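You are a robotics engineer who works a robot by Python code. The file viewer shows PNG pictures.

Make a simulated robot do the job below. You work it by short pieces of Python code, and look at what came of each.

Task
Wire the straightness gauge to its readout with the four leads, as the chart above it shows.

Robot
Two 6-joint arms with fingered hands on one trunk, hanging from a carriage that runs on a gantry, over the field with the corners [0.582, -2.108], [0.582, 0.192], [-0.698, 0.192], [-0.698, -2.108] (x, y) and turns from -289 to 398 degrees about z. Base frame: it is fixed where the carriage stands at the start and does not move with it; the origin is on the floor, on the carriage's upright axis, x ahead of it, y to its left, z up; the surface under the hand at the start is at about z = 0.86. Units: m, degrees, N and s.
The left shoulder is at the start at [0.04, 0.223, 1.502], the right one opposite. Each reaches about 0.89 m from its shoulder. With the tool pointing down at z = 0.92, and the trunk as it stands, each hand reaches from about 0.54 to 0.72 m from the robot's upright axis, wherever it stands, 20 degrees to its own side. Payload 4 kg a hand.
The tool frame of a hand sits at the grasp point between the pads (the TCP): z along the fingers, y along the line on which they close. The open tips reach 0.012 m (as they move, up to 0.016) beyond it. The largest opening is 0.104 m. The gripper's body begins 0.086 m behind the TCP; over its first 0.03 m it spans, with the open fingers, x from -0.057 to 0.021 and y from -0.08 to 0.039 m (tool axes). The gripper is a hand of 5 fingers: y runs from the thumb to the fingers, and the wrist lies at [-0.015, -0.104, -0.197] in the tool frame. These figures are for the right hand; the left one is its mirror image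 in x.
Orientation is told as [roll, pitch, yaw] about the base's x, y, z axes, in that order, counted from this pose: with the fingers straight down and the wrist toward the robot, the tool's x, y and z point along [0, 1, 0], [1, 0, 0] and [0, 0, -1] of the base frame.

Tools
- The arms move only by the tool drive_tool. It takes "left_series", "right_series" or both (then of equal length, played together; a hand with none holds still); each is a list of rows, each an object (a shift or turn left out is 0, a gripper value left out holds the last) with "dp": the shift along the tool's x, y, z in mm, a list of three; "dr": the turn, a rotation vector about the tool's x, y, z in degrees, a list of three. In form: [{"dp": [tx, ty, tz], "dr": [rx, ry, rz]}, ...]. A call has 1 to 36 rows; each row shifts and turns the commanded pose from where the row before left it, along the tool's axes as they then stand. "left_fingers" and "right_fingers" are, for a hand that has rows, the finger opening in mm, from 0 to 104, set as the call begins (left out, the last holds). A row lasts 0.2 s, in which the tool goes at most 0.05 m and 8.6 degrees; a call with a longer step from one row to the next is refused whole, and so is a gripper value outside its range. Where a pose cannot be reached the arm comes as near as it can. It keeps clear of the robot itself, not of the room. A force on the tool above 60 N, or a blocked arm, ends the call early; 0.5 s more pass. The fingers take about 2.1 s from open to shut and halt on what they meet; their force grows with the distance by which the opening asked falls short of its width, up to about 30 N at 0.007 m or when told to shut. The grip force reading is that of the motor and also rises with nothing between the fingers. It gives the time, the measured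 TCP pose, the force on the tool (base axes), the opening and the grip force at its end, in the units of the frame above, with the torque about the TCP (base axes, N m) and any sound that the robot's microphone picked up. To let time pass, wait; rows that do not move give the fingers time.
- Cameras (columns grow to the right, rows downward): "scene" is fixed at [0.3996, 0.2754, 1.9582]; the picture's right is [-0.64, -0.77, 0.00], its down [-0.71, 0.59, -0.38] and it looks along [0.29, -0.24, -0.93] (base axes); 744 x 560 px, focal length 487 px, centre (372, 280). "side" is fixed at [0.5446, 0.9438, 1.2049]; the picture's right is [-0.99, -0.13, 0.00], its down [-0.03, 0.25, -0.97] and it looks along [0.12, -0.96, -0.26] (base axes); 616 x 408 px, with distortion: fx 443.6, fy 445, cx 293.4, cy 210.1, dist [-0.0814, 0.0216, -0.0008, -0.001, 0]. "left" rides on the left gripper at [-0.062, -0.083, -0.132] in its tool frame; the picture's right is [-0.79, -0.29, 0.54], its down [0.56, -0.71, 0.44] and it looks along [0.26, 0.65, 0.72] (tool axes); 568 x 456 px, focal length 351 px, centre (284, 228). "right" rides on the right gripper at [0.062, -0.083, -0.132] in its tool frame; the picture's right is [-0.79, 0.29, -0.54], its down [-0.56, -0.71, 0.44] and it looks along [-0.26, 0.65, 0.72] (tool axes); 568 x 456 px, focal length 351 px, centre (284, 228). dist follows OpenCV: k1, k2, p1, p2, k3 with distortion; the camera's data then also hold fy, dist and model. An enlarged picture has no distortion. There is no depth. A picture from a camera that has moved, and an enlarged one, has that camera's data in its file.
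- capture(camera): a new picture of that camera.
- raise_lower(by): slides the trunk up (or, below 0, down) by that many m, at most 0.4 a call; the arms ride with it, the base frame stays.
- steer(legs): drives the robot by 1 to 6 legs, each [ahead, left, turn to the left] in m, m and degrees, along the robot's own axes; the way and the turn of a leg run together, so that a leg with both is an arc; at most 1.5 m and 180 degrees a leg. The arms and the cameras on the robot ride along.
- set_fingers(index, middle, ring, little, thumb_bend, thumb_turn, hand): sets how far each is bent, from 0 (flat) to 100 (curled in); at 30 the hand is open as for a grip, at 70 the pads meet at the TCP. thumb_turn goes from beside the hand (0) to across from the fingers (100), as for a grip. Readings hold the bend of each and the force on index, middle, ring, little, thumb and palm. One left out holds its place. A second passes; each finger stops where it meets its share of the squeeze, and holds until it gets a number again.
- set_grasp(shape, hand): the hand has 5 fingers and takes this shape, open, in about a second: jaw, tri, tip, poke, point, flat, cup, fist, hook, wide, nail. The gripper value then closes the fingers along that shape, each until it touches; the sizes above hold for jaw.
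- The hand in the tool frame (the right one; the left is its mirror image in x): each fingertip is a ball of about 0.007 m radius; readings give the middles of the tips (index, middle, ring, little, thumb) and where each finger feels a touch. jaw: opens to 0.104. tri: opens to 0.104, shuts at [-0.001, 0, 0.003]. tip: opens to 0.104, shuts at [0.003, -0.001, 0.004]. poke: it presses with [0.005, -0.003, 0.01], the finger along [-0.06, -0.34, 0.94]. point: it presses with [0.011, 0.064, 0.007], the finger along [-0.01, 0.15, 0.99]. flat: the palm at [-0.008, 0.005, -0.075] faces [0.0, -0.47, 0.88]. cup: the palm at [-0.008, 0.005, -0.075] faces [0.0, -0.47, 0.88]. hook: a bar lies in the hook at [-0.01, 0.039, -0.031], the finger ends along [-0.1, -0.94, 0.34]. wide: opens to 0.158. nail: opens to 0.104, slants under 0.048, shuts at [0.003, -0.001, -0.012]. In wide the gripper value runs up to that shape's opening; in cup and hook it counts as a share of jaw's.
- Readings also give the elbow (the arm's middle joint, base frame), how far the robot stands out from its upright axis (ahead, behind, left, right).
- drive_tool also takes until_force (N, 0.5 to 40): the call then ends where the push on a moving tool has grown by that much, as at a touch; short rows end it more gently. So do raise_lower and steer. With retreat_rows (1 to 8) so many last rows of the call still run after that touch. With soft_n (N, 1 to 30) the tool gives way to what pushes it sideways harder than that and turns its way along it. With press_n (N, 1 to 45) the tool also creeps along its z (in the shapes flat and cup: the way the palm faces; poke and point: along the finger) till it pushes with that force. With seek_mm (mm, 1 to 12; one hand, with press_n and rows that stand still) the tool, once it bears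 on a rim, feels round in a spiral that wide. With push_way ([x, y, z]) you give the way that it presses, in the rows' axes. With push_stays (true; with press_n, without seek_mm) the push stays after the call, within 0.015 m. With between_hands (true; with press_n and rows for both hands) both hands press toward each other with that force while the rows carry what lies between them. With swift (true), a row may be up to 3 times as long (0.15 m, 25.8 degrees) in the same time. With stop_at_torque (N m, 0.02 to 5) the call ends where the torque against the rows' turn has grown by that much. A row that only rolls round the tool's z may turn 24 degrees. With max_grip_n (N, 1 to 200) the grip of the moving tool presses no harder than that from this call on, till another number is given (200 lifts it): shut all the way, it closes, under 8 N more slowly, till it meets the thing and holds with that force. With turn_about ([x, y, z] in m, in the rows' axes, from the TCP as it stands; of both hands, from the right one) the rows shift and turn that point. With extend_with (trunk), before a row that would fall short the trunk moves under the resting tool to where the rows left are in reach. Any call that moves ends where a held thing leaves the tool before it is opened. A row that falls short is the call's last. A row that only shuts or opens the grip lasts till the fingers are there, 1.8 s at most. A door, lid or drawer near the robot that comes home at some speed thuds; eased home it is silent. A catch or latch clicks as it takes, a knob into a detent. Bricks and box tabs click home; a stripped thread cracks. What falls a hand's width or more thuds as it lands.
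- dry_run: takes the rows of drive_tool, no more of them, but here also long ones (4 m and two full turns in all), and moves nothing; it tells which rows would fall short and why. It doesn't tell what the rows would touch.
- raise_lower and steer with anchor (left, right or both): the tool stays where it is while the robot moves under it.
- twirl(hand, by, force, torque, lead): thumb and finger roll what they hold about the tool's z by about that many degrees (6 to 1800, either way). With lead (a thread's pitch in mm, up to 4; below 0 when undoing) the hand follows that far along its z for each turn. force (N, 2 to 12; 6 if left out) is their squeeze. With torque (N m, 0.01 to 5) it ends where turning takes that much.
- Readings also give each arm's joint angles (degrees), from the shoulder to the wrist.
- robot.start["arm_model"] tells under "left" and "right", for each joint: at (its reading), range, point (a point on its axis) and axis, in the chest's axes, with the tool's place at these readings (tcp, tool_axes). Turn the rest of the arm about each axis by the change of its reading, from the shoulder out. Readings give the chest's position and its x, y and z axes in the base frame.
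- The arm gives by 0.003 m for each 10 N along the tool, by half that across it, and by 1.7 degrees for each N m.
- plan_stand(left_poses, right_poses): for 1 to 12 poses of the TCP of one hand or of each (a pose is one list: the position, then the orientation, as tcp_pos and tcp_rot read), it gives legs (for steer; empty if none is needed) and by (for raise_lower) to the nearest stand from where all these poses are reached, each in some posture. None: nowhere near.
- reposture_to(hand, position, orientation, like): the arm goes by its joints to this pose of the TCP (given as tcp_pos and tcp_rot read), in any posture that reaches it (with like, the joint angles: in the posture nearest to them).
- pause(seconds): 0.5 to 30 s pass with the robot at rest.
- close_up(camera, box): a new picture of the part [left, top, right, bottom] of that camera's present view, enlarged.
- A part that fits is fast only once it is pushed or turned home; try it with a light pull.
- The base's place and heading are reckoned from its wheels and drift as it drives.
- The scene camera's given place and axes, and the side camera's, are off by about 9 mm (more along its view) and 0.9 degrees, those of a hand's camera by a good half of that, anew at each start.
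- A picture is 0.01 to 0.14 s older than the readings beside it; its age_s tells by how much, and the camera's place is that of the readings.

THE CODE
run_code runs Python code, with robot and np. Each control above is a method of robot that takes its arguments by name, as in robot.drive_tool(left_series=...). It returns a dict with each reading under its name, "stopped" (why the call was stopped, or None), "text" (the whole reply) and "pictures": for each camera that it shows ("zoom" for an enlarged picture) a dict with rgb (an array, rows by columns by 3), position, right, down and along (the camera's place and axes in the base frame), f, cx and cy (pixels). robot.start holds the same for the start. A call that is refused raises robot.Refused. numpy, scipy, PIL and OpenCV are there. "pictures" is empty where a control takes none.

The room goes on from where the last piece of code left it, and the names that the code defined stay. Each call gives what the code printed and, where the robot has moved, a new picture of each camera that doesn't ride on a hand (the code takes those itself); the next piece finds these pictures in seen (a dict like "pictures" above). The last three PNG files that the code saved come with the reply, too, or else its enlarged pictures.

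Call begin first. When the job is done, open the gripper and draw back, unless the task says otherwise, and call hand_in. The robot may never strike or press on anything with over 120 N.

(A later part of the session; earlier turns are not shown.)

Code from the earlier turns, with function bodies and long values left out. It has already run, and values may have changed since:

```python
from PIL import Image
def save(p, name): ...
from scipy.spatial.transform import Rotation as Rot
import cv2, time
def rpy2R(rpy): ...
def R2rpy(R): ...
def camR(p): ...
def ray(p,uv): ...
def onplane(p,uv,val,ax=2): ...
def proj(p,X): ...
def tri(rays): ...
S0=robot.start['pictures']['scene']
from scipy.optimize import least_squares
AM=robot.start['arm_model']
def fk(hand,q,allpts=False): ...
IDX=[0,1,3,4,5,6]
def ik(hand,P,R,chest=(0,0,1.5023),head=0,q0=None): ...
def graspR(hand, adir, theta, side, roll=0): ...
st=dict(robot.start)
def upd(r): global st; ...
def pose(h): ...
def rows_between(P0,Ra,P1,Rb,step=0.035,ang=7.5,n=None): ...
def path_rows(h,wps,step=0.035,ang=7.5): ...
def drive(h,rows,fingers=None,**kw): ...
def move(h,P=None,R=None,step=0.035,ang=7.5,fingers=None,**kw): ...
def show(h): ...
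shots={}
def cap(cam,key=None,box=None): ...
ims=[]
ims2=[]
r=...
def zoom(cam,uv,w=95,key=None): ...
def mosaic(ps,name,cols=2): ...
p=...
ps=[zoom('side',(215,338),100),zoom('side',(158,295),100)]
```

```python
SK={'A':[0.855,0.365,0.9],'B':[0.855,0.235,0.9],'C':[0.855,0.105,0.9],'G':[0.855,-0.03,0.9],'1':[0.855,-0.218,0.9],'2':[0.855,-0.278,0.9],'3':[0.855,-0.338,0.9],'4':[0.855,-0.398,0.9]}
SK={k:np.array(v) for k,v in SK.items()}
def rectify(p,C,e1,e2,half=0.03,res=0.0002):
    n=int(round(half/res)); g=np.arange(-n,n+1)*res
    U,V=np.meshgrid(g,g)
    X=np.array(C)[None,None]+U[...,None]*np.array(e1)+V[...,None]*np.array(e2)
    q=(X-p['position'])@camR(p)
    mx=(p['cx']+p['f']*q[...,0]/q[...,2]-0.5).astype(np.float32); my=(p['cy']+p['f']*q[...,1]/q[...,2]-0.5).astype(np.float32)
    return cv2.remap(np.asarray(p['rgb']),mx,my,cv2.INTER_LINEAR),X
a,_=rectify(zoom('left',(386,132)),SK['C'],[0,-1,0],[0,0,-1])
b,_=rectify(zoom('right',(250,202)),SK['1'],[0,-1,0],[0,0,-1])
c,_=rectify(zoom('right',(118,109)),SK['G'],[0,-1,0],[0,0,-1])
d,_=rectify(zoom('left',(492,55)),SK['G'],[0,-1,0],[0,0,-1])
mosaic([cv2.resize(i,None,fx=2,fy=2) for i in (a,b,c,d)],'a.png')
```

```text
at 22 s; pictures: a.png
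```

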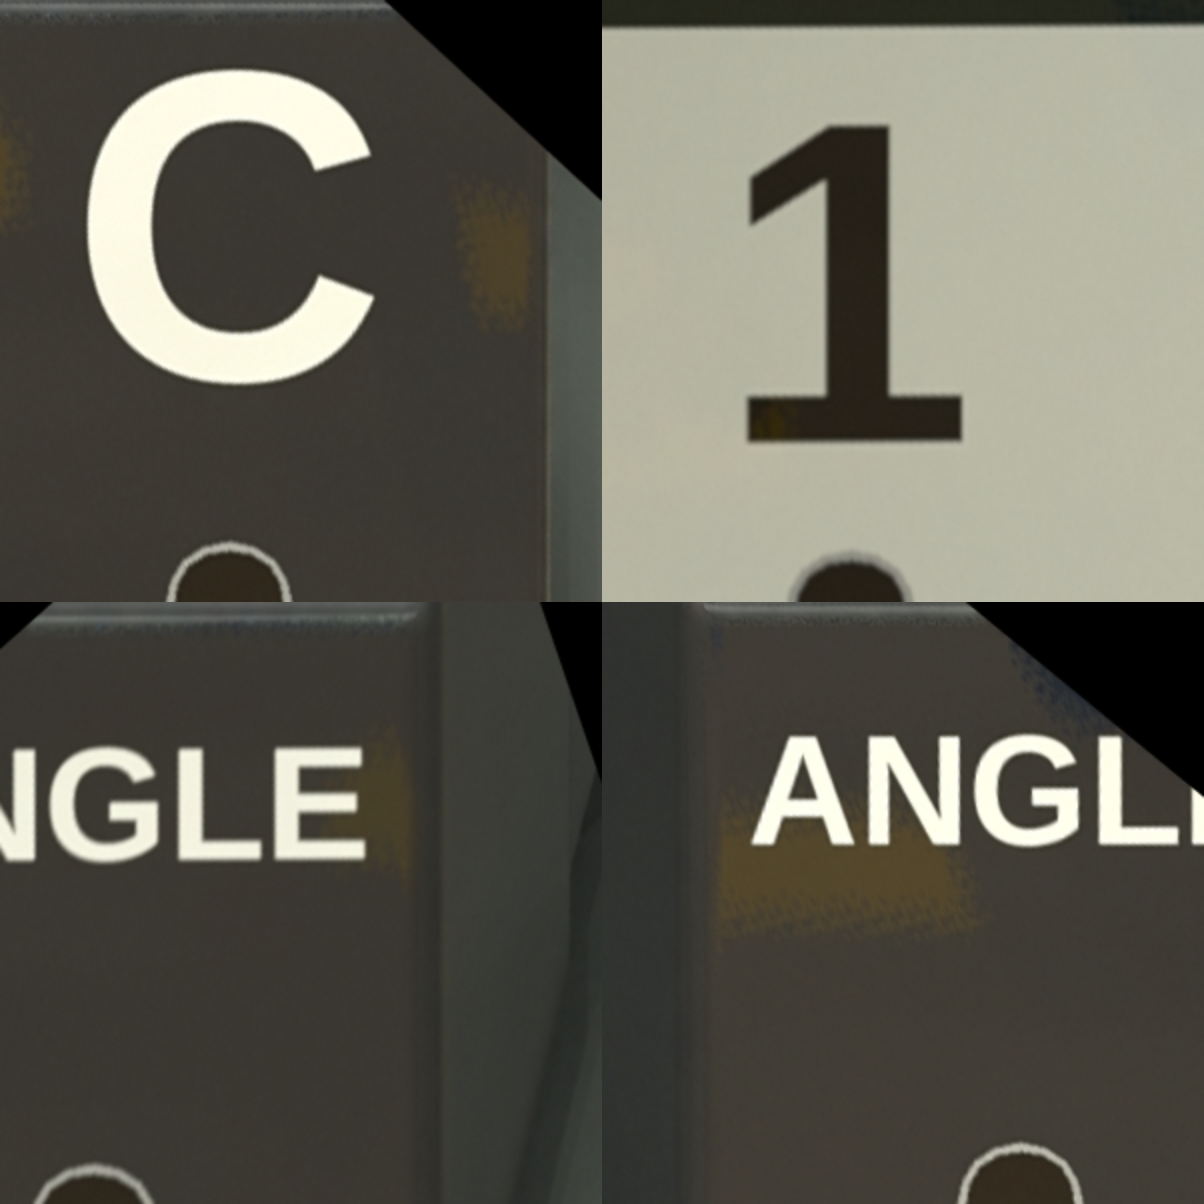

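```python
def ringkern(r,res):
    n=int((r+0.002)/res)+1; g=np.arange(-n,n+1)*res; rr=np.hypot(*np.meshgrid(g,g))
    ring=np.exp(-((rr-(r+0.0005))/0.0004)**2); inner=np.exp(-((rr-(r-0.0009))/0.0005)**2)
    return (ring/ring.sum()).astype(np.float32),(inner/inner.sum()).astype(np.float32),rr
def detect(p,name,C=None,half=0.03,res=0.0002):
    C=SK[name] if C is None else C
    im,X=rectify(p,C,[0,-1,0],[0,0,-1],half,res)
    g=im.astype(np.float32).mean(2); best=None
    for r in (0.0046,0.0049,0.0052,0.0055):
        n=int((r+0.002)/res)+1; gg=np.arange(-n,n+1)*res; U,V=np.meshgrid(gg,gg); an=np.arctan2(V,U)
        kr,ki,rr=ringkern(r,res); ss=[]
        for s in range(8):
            m=(((an+np.pi)/(2*np.pi)*8).astype(int)%8==s)
            k=kr*m/(kr*m).sum()-ki*m/(ki*m).sum()
            ss.append(cv2.filter2D(g,-1,k.astype(np.float32)))
        ss=np.array(ss); sc=0.5*ss.min(0)+0.5*ss.mean(0)
        sc[ss.min(0)<5]=0
        i,j=np.unravel_index(sc.argmax(),sc.shape)
        if best is None or sc[i,j]>best[0]: best=(float(sc[i,j]),r,i,j,float(ss.min(0)[i,j]))
    sc,r,i,j,mn=best
    if sc<20: return None,im
    # refine: radial edges -> ellipse centre
    pts=[]
    for a in np.linspace(0,2*np.pi,48,endpoint=False):
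        rs=np.arange(r-0.0016,r+0.0010,0.00004)/res
        prof=cv2.remap(g,(j+rs*np.cos(a)).astype(np.float32)[None],(i+rs*np.sin(a)).astype(np.float32)[None],cv2.INTER_CUBIC)[0]
        lo=prof[:10].mean(); hi=min(prof.max(),lo+110); k=np.argmax(prof>(lo+hi)/2)
        if hi-lo>20 and k>0: pts.append([j+rs[k]*np.cos(a),i+rs[k]*np.sin(a)])
    if len(pts)<36: return None,im
    (cj,ci),(d1,d2),_=cv2.fitEllipse(np.array(pts,np.float32))
    n=(im.shape[0]-1)/2
    Xc=np.array(C)+(cj-n)*res*np.array([0,-1,0])+(ci-n)*res*np.array([0,0,-1])
    q=camR(p).T@(Xc-p['position'])
    im=im.copy(); cv2.circle(im,(int(round(cj)),int(round(ci))),2,(255,0,0),-1)
    return dict(name=name,xy=q[:2]/q[2],X=Xc,score=sc,d=(d1*res,d2*res),cam=p['cam'],P=p.get('P'),R=p.get('R'),cpos=np.array(p['position']),cR=camR(p)),im
for k in SK: SK[k][0]=0.832
for cam,uv,n in [('left',(386,132),'C'),('right',(250,202),'1'),('right',(118,109),'G'),('left',(492,55),'G'),('left',(302,193),'B')]:
    o,im=detect(zoom(cam,uv),n); print(cam,n,None if o is None else (o['X'],o['score'],o['d']))
for n,uv in dict(A=(209,338),B=(260,301),C=(306,268),G=(353,234)).items():
    o,im=detect(zoom('scene',uv,124),n,C=onplane(S0,uv,0.85,0)); print('scene',n,None if o is None else (o['X'],o['score'],o['d']))
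for n,uv in {'1':(408,193),'2':(428,179),'3':(448,165),'4':(466,151)}.items():
    o,im=detect(zoom('scene',uv,124),n,C=onplane(S0,uv,0.85,0)); print('scene',n,None if o is None else (o['X'],o['score'],o['d']))
```

```text
left C (array([0.832 , 0.1161, 0.8927]), 99.15321350097656, (0.010256722259521485, 0.010303156280517579))
right 1 (array([ 0.832 , -0.2078,  0.894 ]), 108.97080993652344, (0.010330736541748048, 0.01046577377319336))
right G (array([ 0.832 , -0.0185,  0.8929]), 97.99459075927734, (0.010242361450195313, 0.010423163604736328))
left G (array([ 0.832 , -0.0281,  0.8929]), 90.30883026123047, (0.010257942962646484, 0.010295606231689453))
left B (array([0.832 , 0.2504, 0.8927]), 89.52626037597656, (0.010284222412109375, 0.010336174774169923))
scene A (array([0.85  , 0.3689, 0.9051]), 71.1604232788086, (0.009480366516113281, 0.01020587387084961))
scene B (array([0.85  , 0.2367, 0.9052]), 71.13777160644531, (0.009390278625488281, 0.010228623962402345))
scene C None
scene G (array([ 0.85  , -0.0372,  0.9054]), 62.89117431640625, (0.009102182769775391, 0.010240726470947266))
scene 1 (array([ 0.85  , -0.2194,  0.9055]), 111.53033447265625, (0.009604904174804687, 0.010257495880126954))
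scene 2 (array([ 0.85  , -0.2851,  0.9056]), 111.59346008300781, (0.009677495574951173, 0.010242514038085938))
scene 3 (array([ 0.85  , -0.3508,  0.9056]), 106.07906341552734, (0.009674192047119142, 0.010290345001220703))
scene 4 (array([ 0.85  , -0.4164,  0.9057]), 102.51759338378906, (0.00960911865234375, 0.010292479705810547))
at 22 s; pictures: 054_zoom.png, 055_zoom.png, 056_zoom.png
```

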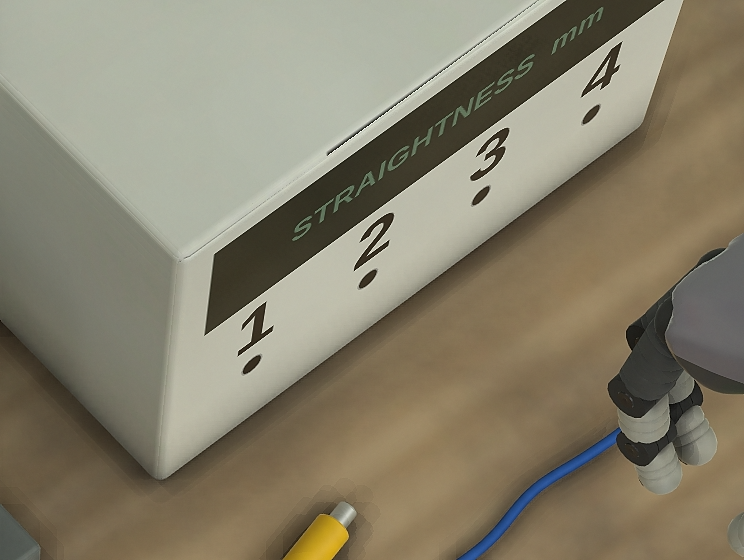

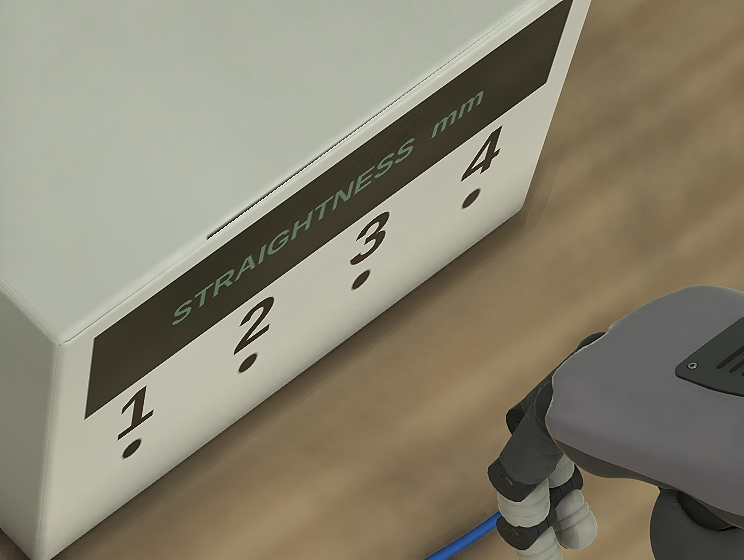

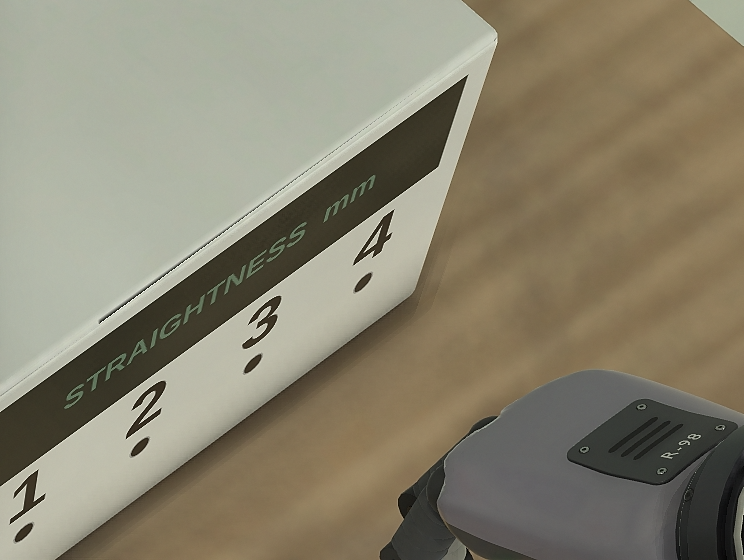

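```python
def rodr(ax,a):
    x,y,z=ax;K=np.array([[0,-z,y],[z,0,-x],[-y,x,0]]);return np.eye(3)+np.sin(a)*K+(1-np.cos(a))*K@K
MOD={h:dict(ax=[np.array(AM[h]['axis'][i])/np.linalg.norm(AM[h]['axis'][i]) for i in IDX],pt=[np.array(AM[h]['point'][i]) for i in IDX],at=np.array(AM[h]['at'])[IDX],lo=np.array(AM[h]['range'])[IDX,0],hi=np.array(AM[h]['range'])[IDX,1],tcp=np.array(AM[h]['tcp']),T=np.array(AM[h]['tool_axes']).T) for h in('left','right')}
def fkJ(h,x):
    m=MOD[h];R=np.eye(3);t=np.zeros(3);A=[];Pp=[]
    for i in range(6):
        A.append(R@m['ax'][i]);Pp.append(R@m['pt'][i]+t)
        Ri=rodr(m['ax'][i],np.radians(x[i]-m['at'][i])); t=R@(m['pt'][i]-Ri@m['pt'][i])+t;R=R@Ri
    P=R@m['tcp']+t;A=np.array(A);Pp=np.array(Pp)
    return P,R@m['T'],np.vstack([np.cross(A,P-Pp).T,A.T*0.2]),Pp
def ik2(h,P,R,base,x0=None,it=40):
    cx,cy,cz,hd=base;Rc=rodr((0,0,1),np.radians(hd));Pc=Rc.T@(np.array(P)-[cx,cy,cz]);Rr=Rc.T@R
    m=MOD[h];x=m['at'].copy() if x0 is None else np.array(x0,float)
    for k in range(it):
        p,r,J,pp=fkJ(h,x);e=np.r_[Pc-p,cv2.Rodrigues(Rr@r.T)[0].ravel()*0.2]
        n=np.linalg.norm(e)
        if n<2e-4:break
        d=np.degrees(J.T@np.linalg.solve(J@J.T+1e-4*np.eye(6),e));d*=min(1,30/np.abs(d).max())
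        x=np.clip(x+d,m['lo'],m['hi'])
    marg=min((x-m['lo']).min(),(m['hi']-x).min(),x[2]-15,abs(x[4])-10)
    return x,(marg if n<1e-3 else -n*1000),(pp@Rc.T+[cx,cy,cz])
t=time.time()
import itertools
for nm,P in dict(A=[0.80,0.38,0.9],B=[0.80,0.25,0.9],C=[0.8,0.115,0.9]).items():
  for roll in (-30,-15,0,15):
    R=graspR('right',[1,0,0],15,1,roll); res=[]
    for cx,hd,cz in itertools.product((0.2,0.3,0.4),(0,15,30,45),(1.45,1.55)):
        x,mg,_=ik2('right',P,R,(cx,0.185,cz,hd),it=25); res.append((round(mg,1),cx,hd,cz,x.round(0)))
    res.sort(key=lambda a:-a[0]); print(nm,roll,'wrist',(R@[-0.015,-0.104,-0.197]).round(2),res[0])
print(time.time()-t)
```

```text
A -30 wrist [-0.07  0.18  0.11] (np.float64(-42.2), 0.4, 45, 1.45, array([  56.,  -23.,    2.,  -39., -101.,  172.]))
A -15 wrist [-0.07  0.15  0.15] (np.float64(-6.6), 0.3, 45, 1.45, array([ 49., -18.,   2., -44., -96., 171.]))
A 0 wrist [-0.07  0.1   0.19] (np.float64(5.4), 0.3, 45, 1.45, array([ 28., -18.,  43., -46., -99., 155.]))
A 15 wrist [-0.07  0.05  0.21] (np.float64(15.5), 0.2, 45, 1.45, array([ 32.,  -8.,  45., -30., -88., 150.]))
B -30 wrist [-0.07  0.18  0.11] (np.float64(3.9), 0.3, 45, 1.45, array([  25.,  -12.,   32.,  -58., -111.,  153.]))
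B -15 wrist [-0.07  0.15  0.15] (np.float64(15.6), 0.2, 45, 1.45, array([ 31.,  -4.,  35., -47., -99., 148.]))
B 0 wrist [-0.07  0.1   0.19] (np.float64(17.2), 0.2, 45, 1.45, array([ 21.,  -2.,  58., -37., -98., 142.]))
B 15 wrist [-0.07  0.05  0.21] (np.float64(22.7), 0.2, 45, 1.55, array([ 19.,   2.,  47., -24., -75., 149.]))
C -30 wrist [-0.07  0.18  0.11] (np.float64(11.8), 0.2, 45, 1.45, array([  18.,    4.,   44.,  -53., -103.,  141.]))
C -15 wrist [-0.07  0.15  0.15] (np.float64(19.9), 0.3, 45, 1.55, array([  4.,  -2.,  53., -46., -92., 152.]))
C 0 wrist [-0.07  0.1   0.19] (np.float64(25.6), 0.2, 45, 1.55, array([ 10.,   8.,  52., -28., -81., 146.]))
C 15 wrist [-0.07  0.05  0.21] (np.float64(28.0), 0.2, 45, 1.55, array([  2.,  13.,  67., -12., -77., 144.]))
1.0894184112548828
at 22 s; pictures: none, as the robot has not moved
```

```python
SK={'A':[0.832,0.383,0.893],'B':[0.832,0.25,0.893],'C':[0.832,0.116,0.893],'G':[0.832,-0.023,0.893],'1':[0.832,-0.208,0.893],'2':[0.832,-0.273,0.893],'3':[0.832,-0.338,0.893],'4':[0.832,-0.403,0.893]}
SK={k:np.array(v) for k,v in SK.items()}
CT={}
for h in('left','right'):
    ps=[shots['L1' if h=='left' else 'R1']]
    p=ps[0]; CT[h]=(p['R'].T@(p['position']-p['P']),p['R'].T@camR(p)); print(CT[h])
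def basepose():
    c=st['chest position']; return (c[0],c[1],c[2],st['robot x, y, heading'][2])
def qnow(h): return np.array(st[h+'_joint angles'])[IDX]
HM=np.array([[0,160],[140,120],[200,140],[290,220],[325,280],[325,360],[270,400],[200,400],[100,370],[30,456],[0,456]],np.float32)
def visible(h,P,R,X):
    c=P+R@CT[h][0]; q=(R@CT[h][1]).T@(X-c)
    if q[2]<0.05: return None
    u=284+351*q[0]/q[2]; v=228+351*q[1]/q[2]
    if not(15<u<553 and 15<v<441): return None
    if cv2.pointPolygonTest(HM,(float(u if h=='left' else 568-u),float(v)),False)>=0: return None
    if (X-c)[0]/np.linalg.norm(X-c)<0.25: return None
    return (u,v)
OBS=[]
def observe(h,tag=0,names=None,store=True):
    P,R=pose(h); out=[]; ims=[]
    for n in (names or SK):
        uv=visible(h,P,R,SK[n])
        if uv is None: continue
        d=np.linalg.norm(P+R@CT[h][0]-SK[n])
        p=zoom(h,uv,int(np.clip(351*0.07/d,95,250)))
        o,im=detect(p,n,half=0.02)
        if o is not None: o['tag']=tag; o['view']=(h,st['clock']); out.append(o)
        ims.append(im)
    if store: OBS.extend(out)
    return out,ims
upd(robot.raise_lower(by=-0.08))
def pathok(h,P1,R1,base=None,n=8):
    P,R=pose(h);x=qnow(h);rv=Rot.from_matrix(R.T@R1).as_rotvec();mm=99
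    for s in np.linspace(0,1,n+1)[1:]:
        x,mg,pp=ik2(h,P+(P1-P)*s,R@Rot.from_rotvec(rv*s).as_matrix(),base or basepose(),x); mm=min(mm,mg)
    return mm,x,pp
rng=np.random.default_rng(0)
def calib_run(h,N,yr,yawr):
    done=[]
    for k in range(N):
        best=None
        for t in range(150):
            P1=np.array([rng.uniform(0.5,0.70),rng.uniform(*yr),rng.uniform(0.99,1.15)])
            rpy=[rng.uniform(-30,30),rng.uniform(-40,10),rng.uniform(*yawr)]; R1=rpy2R(rpy)
            nv=sum(visible(h,P1,R1,SK[n]) is not None for n in SK)
            if nv<3: continue
            mg,x,pp=pathok(h,P1,R1,n=4)
            if mg<4 or pp[:,2].min()<1.03: continue
            div=min([np.degrees(Rot.from_matrix(R1.T@r).magnitude()) for r in done+[pose(h)[1]]])
            sc=div+4*nv
            if best is None or sc>best[0]: best=(sc,P1,R1,rpy)
        if best is None: print('none');continue
        move(h,best[1],best[2]); upd(robot.pause(seconds=0.5)); done.append(best[2])
        o,ims=observe(h); print(h,best[1],np.round(best[3]),[(a['name'],(a['X'][1:]*1000).round(1).tolist()) for a in o])
for h in('left','right'):
    o,ims=observe(h); print([(a['name'],a['X']) for a in o])
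calib_run('right',7,(-0.45,-0.12),(-60,25))
save(cap('right'),'a.png')
```

```text
(array([-0.0616, -0.0803, -0.1319]), array([[-0.7883,  0.5589,  0.2574],
       [-0.2879, -0.7046,  0.6486],
       [ 0.5438,  0.4373,  0.7163]]))
(array([ 0.0615, -0.0839, -0.1324]), array([[-0.7885, -0.5587, -0.257 ],
       [ 0.289 , -0.7055,  0.647 ],
       [-0.5429,  0.4359,  0.7178]]))
[('B', array([0.832 , 0.2497, 0.8962])), ('C', array([0.832 , 0.1156, 0.8959]))]
[('G', array([ 0.832 , -0.0188,  0.8977])), ('1', array([ 0.832 , -0.2076,  0.8982]))]
pos miss [-0.0051  0.0013 -0.0189]
rot miss 22.496479224414653
right [ 0.6213 -0.2093  1.077 ] [ 26.   1. -60.] [('1', [-207.0, 899.3]), ('2', [-274.5, 899.8]), ('3', [-342.0, 900.3])]
pos miss [ 0.1094 -0.0033 -0.0582]
rot miss 62.989073466784475
right [ 0.5071 -0.2048  1.1164] [ 28. -38.   9.] [('1', [-207.0, 899.3]), ('2', [-274.6, 899.8]), ('3', [-342.1, 900.3])]
right [ 0.6301 -0.3835  1.0498] [-30.   6.  11.] [('2', [-271.2, 896.9]), ('3', [-339.7, 897.2]), ('4', [-408.0, 897.6])]
right [ 0.6562 -0.2637  1.0115] [-10. -36. -14.] [('1', [-207.3, 901.0]), ('2', [-275.2, 901.2]), ('3', [-343.0, 901.3]), ('4', [-410.7, 901.5])]
right [ 0.5029 -0.4183  1.0782] [30.  2. 22.] [('G', [-8.0, 898.2]), ('1', [-196.0, 898.5]), ('2', [-263.8, 898.7])]
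right [ 0.6778 -0.2178  1.1236] [-11.   7. -43.] [('1', [-210.9, 878.7]), ('2', [-281.4, 879.8]), ('3', [-351.4, 880.9])]
right [ 0.647  -0.3996  1.0692] [ 4.  2. -6.] [('1', [-196.4, 890.8]), ('2', [-265.7, 891.1]), ('3', [-334.9, 891.3]), ('4', [-404.0, 891.6])]
at 41 s; pictures: scene, side, a.png
```

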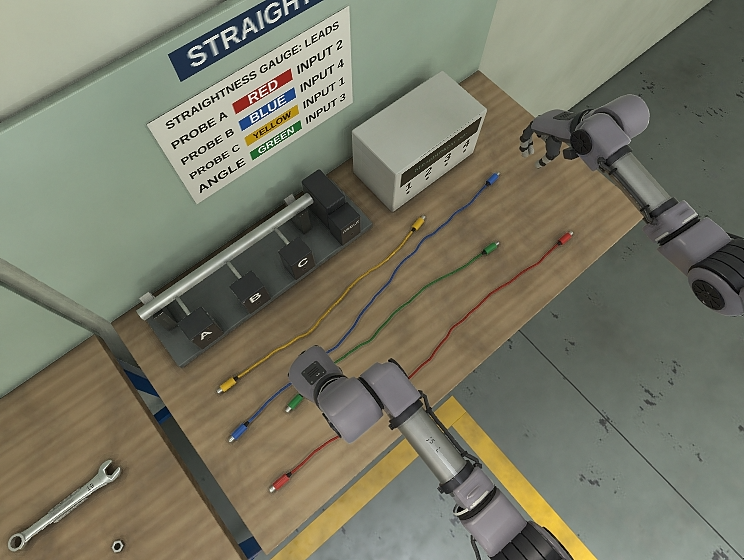

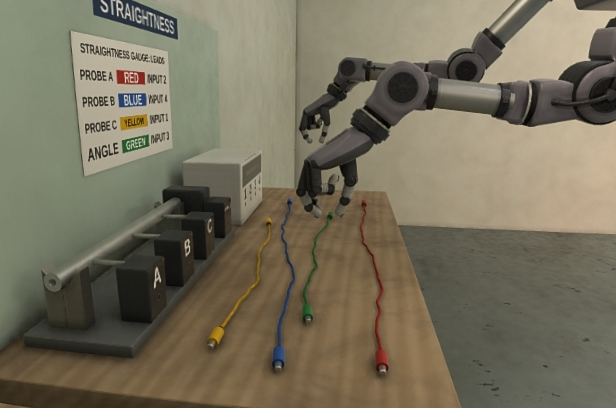

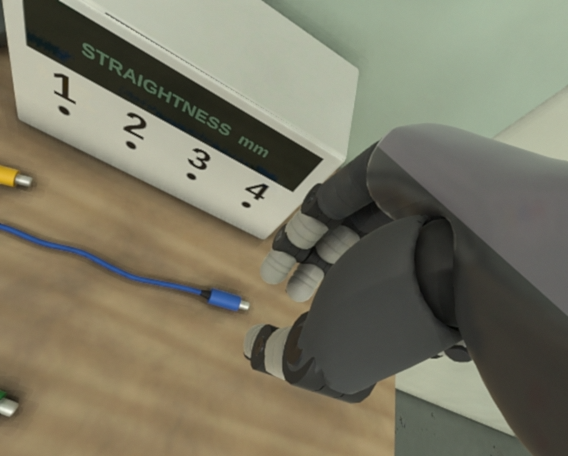

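```python
seenv=set()
for o in OBS:
    if o['view'] in seenv: continue
    seenv.add(o['view'])
    print(o['view'],o['P'],R2rpy(o['R']).round(1),o['R'].T@(o['cpos']-o['P']),(o['R'].T@o['cR'])[:,2], np.array(o['d'])*1000)
r=upd(robot.pause(seconds=0.5)); print(r['text'])
rows=path_rows('right',[([0.6213,-0.2093,1.077],rpy2R([26,1,-60]))])
print(robot.dry_run(right_series=rows)['text'])
```

```text
('left', 24.0) [0.5779 0.2337 1.0218] [0.  0.1 0. ] [-0.0622 -0.0839 -0.1317] [0.2577 0.6483 0.7165] [10.2753 10.3356]
('right', 24.0) [ 0.6092 -0.2035  1.0208] [0. 0. 0.] [ 0.0623 -0.0829 -0.1328] [-0.2576  0.6466  0.718 ] [10.2866 10.4179]
('right', 26.2) [ 0.6164 -0.208   1.0581] [ 17.3  -2.9 -39.2] [ 0.0613 -0.0826 -0.132 ] [-0.2555  0.6472  0.7182] [10.2984 10.4382]
('right', 27.0) [ 0.6165 -0.2081  1.0581] [ 17.3  -2.9 -39.1] [ 0.0614 -0.0826 -0.132 ] [-0.2566  0.6473  0.7178] [10.3008 10.4189]
('right', 30.0) [ 0.63   -0.3826  1.0505] [-29.2   5.7  11.6] [ 0.0609 -0.0832 -0.1318] [-0.2585  0.6464  0.7179] [10.4923 10.5643]
('right', 32.4) [ 0.6561 -0.2646  1.0097] [-10.1 -35.3 -14.4] [ 0.0621 -0.0821 -0.1326] [-0.2572  0.6466  0.7182] [10.4397 10.4969]
('right', 35.6) [ 0.5049 -0.4169  1.0789] [29.3  1.4 22.4] [ 0.0617 -0.0837 -0.1318] [-0.2589  0.6441  0.7198] [ 9.9104 10.1306]
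('right', 38.6) [ 0.6757 -0.2187  1.1232] [-10.7   6.9 -43.2] [ 0.0611 -0.0822 -0.1337] [-0.2557  0.6463  0.7189] [10.837 11.068]
('right', 40.7) [ 0.6483 -0.4011  1.0703] [ 4.   1.5 -6.5] [ 0.0616 -0.0846 -0.133 ] [-0.2578  0.646   0.7184] [10.6249 10.7369]
clock: 41.2
left_tcp_pos: [0.5766, 0.234, 1.0212]
left_tcp_rot: [0.0, 0.1, 0.0]
left_ft_force: [-0.9, -0.5, -0.2]
left_mean force: [-0.1, -0.47, 0.18]
left_wrist_torque: [0.01, 0.0, -0.02]
left_opening: 0.0204
left_grasp_force: 0.1
left_shape: tri
left_bend: [62.0, 62.0, 95.0, 96.0, 62.0, 100.0]
left_finger forces: [0.0, 0.1, 0.1, 0.0, 0.0, 0.1]
left_fingertips: [[-0.0067, 0.0167, 0.0047], [0.0094, 0.0166, 0.0042], [0.0259, -0.0068, -0.0549], [0.0422, -0.0102, -0.0624], [0.0, -0.0183, 0.0036]]
left_joint angles: [15.6, -4.9, 0.0, 79.4, -5.4, -58.0, 1.1]
left_elbow: [0.1627, 0.1932, 1.221]
right_tcp_pos: [0.6482, -0.4011, 1.0702]
right_tcp_rot: [4.0, 1.5, -6.6]
right_ft_force: [-0.5, 0.1, 0.8]
right_mean force: [0.04, -0.42, -0.27]
right_wrist_torque: [0.03, 0.01, -0.03]
right_opening: 0.0199
right_grasp_force: 0.1
right_shape: tri
right_bend: [63.0, 62.0, 95.0, 96.0, 63.0, 100.0]
right_finger forces: [0.0, 0.1, 0.0, 0.0, 0.0, 0.0]
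right_fingertips: [[0.008, 0.0167, 0.0041], [-0.0103, 0.017, 0.0032], [-0.026, -0.007, -0.0556], [-0.0415, -0.0101, -0.0628], [-0.0001, -0.0179, 0.0027]]
right_joint angles: [33.0, 14.7, 0.0, 60.6, 16.6, -59.0, -0.4]
right_elbow: [0.2474, -0.3131, 1.2778]
trunk travel left (down, up): [-0.715, 0.085]
robot x, y, heading: [-0.0013, -0.0016, 0.1]
stands out: [0.703, 0.094, 0.296, 0.471]
chest position: [0.0005, -0.0006, 1.5428]
chest axes: [[1.0, 0.0, 0.0], [0.0, 1.0, 0.0], [0.0, 0.0, 1.0]]
right hand would fall short: row 8 (row 8: the arm would meet the robot's body; short by 0.016 m and 5.0 degrees; another posture of the arm reaches the last pose; with extend_with the robot looks for a place from which the rows are in reach)
right fingertips at the last pose, as now bent (base frame): [[0.636, -0.219, 1.075], [0.623, -0.226, 1.068], [0.576, -0.227, 1.115], [0.56, -0.233, 1.114], [0.613, -0.192, 1.074]]
at 41 s; pictures: scene, side
```

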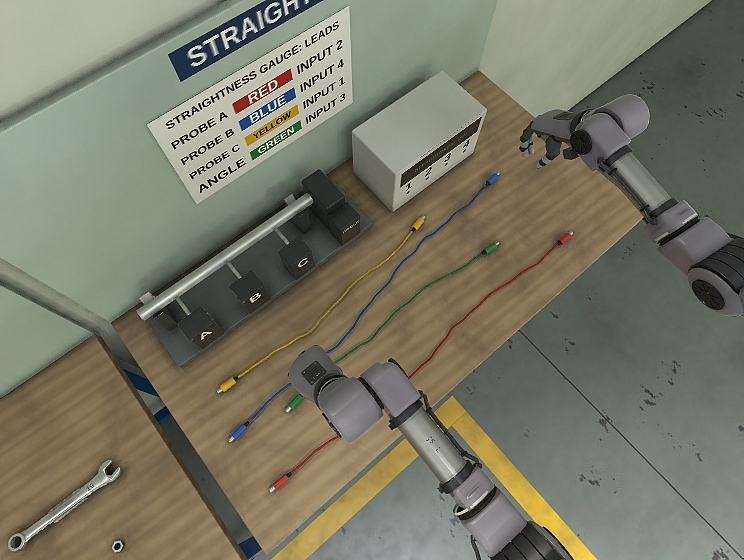

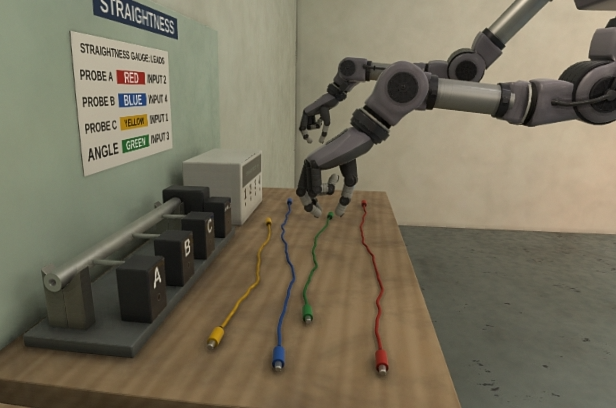

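```python
def dry(h,rows):
    t=robot.dry_run(**{h+'_series':rows[:36]})['text']
    return ('fall short' not in t or 'no row' in t.lower() and 'would fall short:' not in t),t
def pathok(h,P1,R1,base=None,n=8):
    P,R=pose(h);x=qnow(h);rv=Rot.from_matrix(R.T@R1).as_rotvec();mm=99
    for s in np.linspace(0,1,n+1)[1:]:
        x,mg,pp=ik2(h,P+(P1-P)*s,R@Rot.from_rotvec(rv*s).as_matrix(),base or basepose(),x); mm=min(mm,mg,x[1]+12)
    return mm,x,pp
def move(h,P=None,R=None,step=0.035,ang=7.5,fingers=None,check=True,**kw):
    rows=path_rows(h,[(P,R)],step,ang)
    if check:
        ok,t=dry(h,rows)
        if not ok: raise RuntimeError('dry run: '+t)
    r=drive(h,rows,fingers,**kw)
    p,rr=pose(h)
    if P is not None and np.linalg.norm(p-P)>0.004: print('pos miss',p-P)
    if R is not None and np.degrees(Rot.from_matrix(rr.T@R).magnitude())>1.5: print('rot miss',np.degrees(Rot.from_matrix(rr.T@R).magnitude()))
    return r
print(dry('right',[{'dp':[0,0,-5]}]))
def calib_run(h,N,yr,yawr):
    done=[o['R'] for o in OBS if o['cam']==h]
    for k in range(N):
        c=[]
        for t in range(200):
            P1=np.array([rng.uniform(0.5,0.72),rng.uniform(*yr),rng.uniform(0.98,1.15)])
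            rpy=[rng.uniform(-35,35),rng.uniform(-45,10),rng.uniform(*yawr)]; R1=rpy2R(rpy)
            nv=sum(visible(h,P1,R1,SK[n]) is not None for n in SK)
            if nv<3: continue
            mg,x,pp=pathok(h,P1,R1,n=4)
            if mg<4 or pp[:,2].min()<1.03: continue
            div=min([np.degrees(Rot.from_matrix(R1.T@r).magnitude()) for r in done+[pose(h)[1]]])
            c.append((div+4*nv,P1,R1,rpy))
        c.sort(key=lambda a:-a[0])
        for best in c[:5]:
            if dry(h,path_rows(h,[(best[1],best[2])]))[0]: break
        else: print('none'); continue
        move(h,best[1],best[2]); upd(robot.pause(seconds=0.5)); done.append(best[2])
        o,ims=observe(h); print(h,best[1],np.round(best[3]),[(a['name'],(a['X'][1:]*1000).round(1).tolist()) for a in o])
calib_run('right',7,(-0.45,-0.08),(-70,45))
move('right',[0.58,-0.35,1.1],rpy2R([0,0,0]))
calib_run('left',12,(0.05,0.42),(-45,60))
save(cap('left'),'a.png')
```

```text
(True, 'every row is in reach\nright fingertips at the last pose, as now bent (base frame): [[0.666, -0.395, 1.07], [0.664, -0.412, 1.069], [0.64, -0.429, 1.129], [0.635, -0.445, 1.134], [0.63, -0.398, 1.072]]')
right [ 0.6079 -0.256   1.0476] [-26. -31.  36.] [('C', [127.5, 899.2]), ('G', [-18.7, 899.8]), ('1', [-206.0, 900.5]), ('2', [-273.5, 900.7]), ('3', [-340.9, 901.0]), ('4', [-408.1, 901.2])]
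right [ 0.6549 -0.1854  1.1452] [ 31. -44.  21.] [('B', [265.7, 895.7]), ('C', [129.7, 895.9]), ('G', [-16.7, 896.0])]
right [ 0.6985 -0.1513  1.1383] [ 2. -7. 29.] [('C', [130.2, 886.1]), ('G', [-19.6, 887.4]), ('2', [-279.7, 889.7])]
right [ 0.6486 -0.3702  1.1053] [ -5. -25.  38.] [('G', [-9.8, 893.8]), ('1', [-199.1, 894.7]), ('2', [-267.4, 895.0]), ('3', [-335.5, 895.3]), ('4', [-403.5, 895.6])]
right [ 0.5741 -0.1077  1.0994] [ 21. -22.  16.] [('A', [397.9, 895.9]), ('B', [261.4, 896.2]), ('C', [125.2, 896.4]), ('2', [-276.6, 897.2]), ('3', [-344.2, 897.3])]
right [ 0.6077 -0.2064  1.0301] [ 22. -22.  45.] [('C', [131.2, 899.1]), ('2', [-274.0, 900.1])]
right [ 0.538  -0.2583  1.0555] [ 32.  -9. -13.] [('C', [129.8, 899.0]), ('G', [-16.1, 899.7]), ('1', [-203.1, 900.6])]
left [0.5514 0.3169 1.0648] [-22. -27. -41.] [('A', [372.2, 900.0]), ('G', [-34.7, 897.2]), ('1', [-216.8, 896.0]), ('2', [-282.5, 895.5]), ('3', [-348.1, 895.0]), ('4', [-413.6, 894.6])]
left [0.6467 0.4096 1.1475] [-35.  10.  34.] [('A', [370.1, 880.8])]
left [0.514  0.2876 1.1317] [ 32. -19. -38.] [('A', [380.3, 905.3]), ('B', [248.4, 905.7]), ('C', [117.2, 906.1]), ('G', [-23.2, 906.6])]
left [0.6787 0.2254 1.0911] [-34. -27.  13.] [('A', [381.0, 894.7]), ('C', [112.5, 894.6]), ('G', [-31.7, 894.5])]
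left [0.6204 0.3471 1.0187] [  3. -37. -42.] [('A', [375.1, 903.6]), ('B', [243.2, 903.5]), ('C', [112.0, 903.3]), ('G', [-28.4, 903.1]), ('1', [-207.4, 902.9]), ('2', [-271.7, 902.8]), ('3', [-335.9, 902.8]), ('4', [-399.7, 902.7])]
left [0.6548 0.2073 1.1075] [-16.   7. -37.] [('A', [382.7, 893.6]), ('G', [-31.8, 890.8]), ('1', [-216.8, 889.6]), ('2', [-283.2, 889.2]), ('3', [-349.7, 888.8])]
left [0.5538 0.2646 1.1166] [-32.   8. -16.] [('C', [107.3, 888.6]), ('G', [-37.8, 887.3]), ('1', [-224.3, 885.6])]
left [0.5405 0.262  1.0723] [-17. -14. -18.] [('C', [109.7, 896.7]), ('G', [-33.4, 896.3]), ('1', [-216.8, 895.9]), ('2', [-282.9, 895.7]), ('3', [-349.0, 895.5]), ('4', [-414.8, 895.4])]
left [0.6671 0.3207 1.1156] [-21. -14. -33.] [('A', [375.2, 893.3]), ('C', [106.7, 892.0]), ('G', [-36.9, 891.3]), ('1', [-220.6, 890.4]), ('2', [-286.7, 890.1]), ('3', [-352.7, 889.8]), ('4', [-418.3, 889.5])]
left [0.6923 0.1886 1.0249] [  7. -20. -45.] [('B', [246.5, 902.8]), ('C', [113.3, 902.9]), ('G', [-28.9, 902.9]), ('1', [-210.0, 902.9]), ('2', [-274.8, 902.9])]
left [0.6079 0.3746 1.143 ] [-23. -32. -25.] [('A', [374.4, 898.5]), ('B', [241.8, 898.0]), ('C', [109.5, 897.5]), ('G', [-32.3, 897.0]), ('1', [-213.9, 896.4]), ('2', [-279.3, 896.2]), ('3', [-344.5, 895.9]), ('4', [-409.6, 895.7])]
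left [0.5345 0.2149 1.1329] [ 24. -30. -42.] [('B', [249.5, 905.3]), ('C', [118.0, 905.5]), ('G', [-22.7, 905.8]), ('1', [-202.2, 906.1]), ('2', [-266.7, 906.2]), ('3', [-331.0, 906.3]), ('4', [-395.0, 906.5])]
at 88 s; pictures: scene, side, a.png
```

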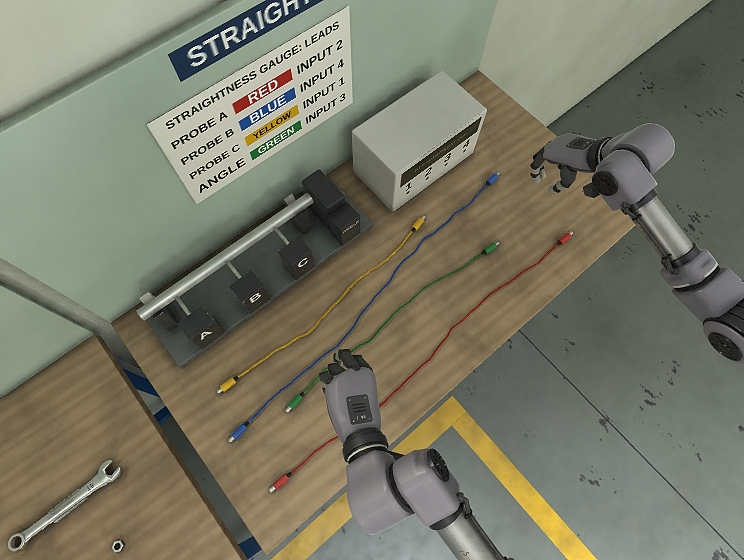

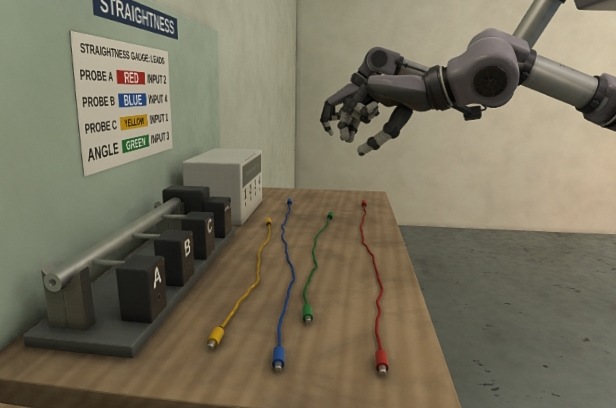

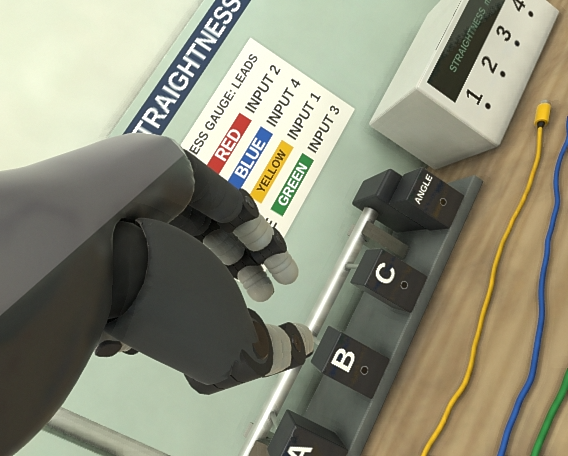

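```python
names=list(SK); views=sorted(set(o['view'] for o in OBS))
for h in('left','right'):
    vs={o['view']:o for o in OBS if o['cam']==h}.values()
    t=np.array([o['R'].T@(o['cpos']-o['P']) for o in vs]); rr=Rot.from_matrix([o['R'].T@o['cR'] for o in vs])
    CT[h]=(t.mean(0),rr.mean().as_matrix()); print(h,t.mean(0),t.std(0),np.degrees((rr.mean().inv()*rr).as_rotvec().std(0)))
def fit(mode,sp=None,sr=None):
    def unpack(x):
        return {n:x[3*i:3*i+3] for i,n in enumerate(names)},{'left':x[24:30],'right':x[30:36]},x[36:].reshape(-1,6)
    def f(x):
        X,C,V=unpack(x); res=[]
        for o in OBS:
            h=o['cam']
            if mode=='cam': c,Rc=o['cpos'],o['cR']
            else: c,Rc=o['P']+o['R']@CT[h][0],o['R']@CT[h][1]
            if sp:
                v=V[views.index(o['view'])]; c=c+v[:3]*sp; Rc=cv2.Rodrigues(v[3:]*sr)[0]@Rc
            c=c+Rc@C[h][:3]; Rc=Rc@cv2.Rodrigues(C[h][3:])[0]
            q=Rc.T@(X[o['name']]-c); res+=list((q[:2]/q[2]-o['xy'])*351/(0.08 if sp else 1))
        if sp: res+=list(V.ravel())
        return np.array(res)
    x0=np.r_[np.concatenate([SK[n] for n in names]),np.zeros(12),np.zeros(6*len(views) if sp else 0)]
    s=least_squares(f,x0,x_scale='jac',loss='soft_l1',f_scale=2.0,max_nfev=25)
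    X,C,V=unpack(s.x); r=s.fun[:2*len(OBS)]*(0.08 if sp else 1)
    print(mode,'rms px',r.std(),'max',np.abs(r).max()); 
    for n in names: print(n,X[n])
    for h in C: print(h,C[h][:3]*1000,np.degrees(C[h][3:]))
    if sp:
        print('view corr',V[:,:3].std(0)*sp*1000,np.degrees(V[:,3:].std(0)*sr))
        cov=np.linalg.inv(s.jac.T@s.jac); print('sd',np.sqrt(np.diag(cov))[:36]*1000)
    return X,C
fit('cam'); fit('tcp');
```

```text
left [-0.0621 -0.083  -0.1325] [0.0012 0.0007 0.0011] [0.0526 0.0877 0.079 ]
right [ 0.0616 -0.0829 -0.1324] [0.0005 0.0008 0.0006] [0.0824 0.0399 0.093 ]
cam rms px 0.6328841114085282 max 1.7076528636400123
A [0.8206 0.3718 0.9103]
B [0.8214 0.2418 0.9101]
C [0.8211 0.1116 0.9105]
G [ 0.8214 -0.0283  0.9107]
1 [ 0.8214 -0.2084  0.911 ]
2 [ 0.8218 -0.2736  0.9109]
3 [ 0.8217 -0.3385  0.9109]
4 [ 0.8215 -0.4034  0.9112]
left [ 1.6756 -1.6258 -5.1418] [ 0.5854  0.047  -0.1891]
right [ 3.9605 -2.1193  2.8837] [-0.1384  0.0127  0.0873]
tcp rms px 0.5737730663384292 max 1.415913654993225
A [0.8209 0.3722 0.9103]
B [0.8214 0.2426 0.9096]
C [0.8218 0.1125 0.9092]
G [ 0.8218 -0.0275  0.9093]
1 [ 0.8218 -0.2079  0.9094]
2 [ 0.8218 -0.2728  0.9096]
3 [ 0.8217 -0.3378  0.9095]
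4 [ 0.8217 -0.4026  0.9094]
left [ 1.0601  1.018  -4.0543] [ 0.792   0.0615 -0.0183]
right [ 2.37   -2.576   4.1204] [-0.2414  0.0432  0.1751]
at 88 s; pictures: none, as the robot has not moved
```

```python
CT={'left':(np.array([-0.062,-0.083,-0.1324]),CT['left'][1]),'right':(np.array([0.062,-0.083,-0.1324]),CT['right'][1])}
def avgcam(h,P,R,cpos,cR):
    c2,R2=P+R@CT[h][0],R@CT[h][1]
    return (c2+cpos)/2,Rot.from_matrix([R2,cR]).mean().as_matrix()
for o in OBS:
    o.setdefault('cpos0',o['cpos']); o.setdefault('cR0',o['cR'])
    o['cpos'],o['cR']=avgcam(o['cam'],o['P'],o['R'],o['cpos0'],o['cR0'])
fit('cam')
X,CAL=fit('cam',0.0006,np.radians(0.06))
```

```text
cam rms px 0.43772025976051304 max 1.15380164015449
A [0.8207 0.372  0.9103]
B [0.8214 0.2422 0.9099]
C [0.8214 0.112  0.9099]
G [ 0.8216 -0.0279  0.91  ]
1 [ 0.8216 -0.2082  0.9102]
2 [ 0.8218 -0.2732  0.9103]
3 [ 0.8217 -0.3381  0.9102]
4 [ 0.8216 -0.403   0.9104]
left [ 1.3879 -0.4355 -4.6164] [ 0.6819  0.0508 -0.1059]
right [ 3.3634 -2.3523  3.5963] [-0.1957  0.0252  0.1317]
cam rms px 0.5377769734969864 max 3.9037167882628023
A [0.8306 0.3819 0.8962]
B [0.826  0.2494 0.8996]
C [0.8294 0.117  0.8972]
G [ 0.8297 -0.0247  0.8971]
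1 [ 0.8307 -0.2062  0.8966]
2 [ 0.8318 -0.2731  0.8954]
3 [ 0.8325 -0.3399  0.8947]
4 [ 0.8336 -0.4069  0.8939]
left [-0.4901  0.5847 -0.8736] [ 0.0009 -0.0532 -0.0253]
right [-0.4632  0.406   5.9165] [-0.0696  0.0003  0.1173]
view corr [1.8681 2.3236 1.6392] [0.2257 0.1982 0.1891]
sd [1.1621 1.187  1.3552 0.9716 0.9574 1.0881 0.9126 0.7947 1.0951 0.8557 0.7076 1.0632 0.8857 0.6619 1.116  0.9342 0.7141 1.1833 0.9939 0.778  1.2498 1.0777
 0.8938 1.3233 1.0859 1.0637 1.0415 1.5526 1.4492 1.4779 1.0426 0.901  0.7462 1.8044 1.8738 1.4858]
at 88 s; pictures: none, as the robot has not moved
```

```python
X,C0=fit('cam'); SK={n:X[n].copy() for n in names}
sp,sr=0.0006,np.radians(0.06)
def unpack(x): return {n:x[3*i:3*i+3] for i,n in enumerate(names)},{'left':x[24:30],'right':x[30:36]},x[36:].reshape(-1,6)
def f(x):
    X,C,V=unpack(x); res=[]
    for o in OBS:
        h=o['cam'];c,Rc=o['cpos'],o['cR']
        v=V[views.index(o['view'])]; c=c+v[:3]*sp; Rc=cv2.Rodrigues(v[3:]*sr)[0]@Rc
        c=c+Rc@C[h][:3]; Rc=Rc@cv2.Rodrigues(C[h][3:])[0]
        q=Rc.T@(X[o['name']]-c); res+=list((q[:2]/q[2]-o['xy'])*351/0.06)
    return np.r_[res,V.ravel()]
s=least_squares(f,np.r_[np.concatenate([SK[n] for n in names]),C0['left'],C0['right'],np.zeros(6*len(views))],method='lm')
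X,CAL,V=unpack(s.x); r=s.fun[:2*len(OBS)]*0.06
print(r.std(),np.abs(r).max(),V[:,:3].std(0)*sp*1000,np.degrees(V[:,3:].std(0)*sr))
for n in names: print(n,X[n])
for h in CAL: print(h,CAL[h][:3]*1000,np.degrees(CAL[h][3:]))
print(np.sqrt(np.diag(np.linalg.inv(s.jac.T@s.jac)))[:36]*1000)
SK={n:X[n].copy() for n in names}
```

```text
cam rms px 0.43772025976051304 max 1.15380164015449
A [0.8207 0.372  0.9103]
B [0.8214 0.2422 0.9099]
C [0.8214 0.112  0.9099]
G [ 0.8216 -0.0279  0.91  ]
1 [ 0.8216 -0.2082  0.9102]
2 [ 0.8218 -0.2732  0.9103]
3 [ 0.8217 -0.3381  0.9102]
4 [ 0.8216 -0.403   0.9104]
left [ 1.3879 -0.4355 -4.6164] [ 0.6819  0.0508 -0.1059]
right [ 3.3634 -2.3523  3.5963] [-0.1957  0.0252  0.1317]
0.008278273201096795 0.026652272529057164 [0.3645 0.368  0.3348] [0.0293 0.0254 0.0268]
A [0.8215 0.372  0.9102]
B [0.8216 0.242  0.9102]
C [0.8216 0.112  0.9101]
G [ 0.8217 -0.028   0.91  ]
1 [ 0.8218 -0.2081  0.9099]
2 [ 0.8218 -0.2731  0.9099]
3 [ 0.8218 -0.3382  0.9098]
4 [ 0.8219 -0.4032  0.9098]
left [ 0.658  -0.9425 -4.347 ] [ 0.6324  0.1142 -0.0661]
right [ 3.2163 -1.6387  3.5152] [-0.1284  0.0371  0.1802]
[0.4591 0.4723 0.4635 0.3864 0.4093 0.41   0.3358 0.3707 0.3755 0.3175 0.3447 0.367  0.3428 0.3331 0.3958 0.365  0.3484 0.4157 0.3967 0.3778 0.4416 0.435
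 0.4265 0.4736 0.4925 0.5032 0.5394 0.785  0.822  0.7752 0.4598 0.3782 0.3804 0.7167 0.7372 0.7165]
at 88 s; pictures: none, as the robot has not moved
```

```python
WC=dict(R=np.eye(3),t=np.zeros(3))   # odometry frame -> world
FIX={}
def calib(p):
    q=dict(p); h=p['cam']
    if h in('left','right'):
        c,Rc=avgcam(h,p['P'],p['R'],np.array(p['position']),camR(p))
        c=c+Rc@CAL[h][:3]; Rc=Rc@cv2.Rodrigues(CAL[h][3:])[0]
        c=WC['R']@c+WC['t']; Rc=WC['R']@Rc
    elif h in FIX: c,Rc=FIX[h]
    else: return q
    q['position']=c; q['right'],q['down'],q['along']=Rc.T
    return q
def toolcam(h):
    t,Rc=CT[h]; return t+Rc@CAL[h][:3],Rc@cv2.Rodrigues(CAL[h][3:])[0]
def shot(cam): return calib(cap(cam))
FULL={'left':(568,456,351,284,228),'right':(568,456,351,284,228),'scene':(744,560,487.4,372,280),'side':(616,408,443.6,293.4,210.1)}
def campose(cam):
    if cam in('left','right'):
        P,R=pose(cam);t,Rc=toolcam(cam);return WC['R']@(P+R@t)+WC['t'],WC['R']@R@Rc
    if cam in FIX: return FIX[cam]
    p=robot.start['pictures'][cam]; return np.array(p['position']),camR(p)
def look(cam,X,size=0.07):
    c,Rc=campose(cam);W,H,f,cx,cy=FULL[cam];q=Rc.T@(np.array(X)-c)
    uv=(cx+f*q[0]/q[2],cy+f*q[1]/q[2]); w=int(np.clip(f*size/q[2]*W/H,W/6,W))
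    return calib(zoom(cam,uv,w))
def refine_view(p,obs):
    pass
move('left',[0.60,0.30,1.04],rpy2R([-10,-25,-20])); upd(robot.pause(seconds=0.5))
move('right',[0.60,-0.40,1.04],rpy2R([5,-25,0])); upd(robot.pause(seconds=0.5))
save(cap('left'),'a.png'); save(cap('right'),'b.png')
TPL={}; ims=[]
for n in names:
    h='left' if n in 'ABCG' else 'right'
    p=look(h,SK[n]+[0,0,0.015],0.08)
    o,_=detect(p,n,half=0.015)
    if o is None: print(n,'no'); continue
    print(n,(o['X']-SK[n])*1000)
    im,_=rectify(p,o['X']+[0,0,0.02],[0,-1,0],[0,0,-1],0.035); TPL[n]=im; ims.append(im)
mosaic(ims,'c.png',4)
```

```text
A no
B [0.     0.3845 0.0232]
C [0.     0.7205 0.3278]
G [0.     0.9401 0.4371]
1 [ 0.      0.4617 -0.8647]
2 [ 0.      0.3804 -0.8579]
3 [ 0.      0.3025 -0.8467]
4 [ 0.      0.2038 -0.9055]
at 92 s; pictures: scene, side, a.png, b.png, c.png
```

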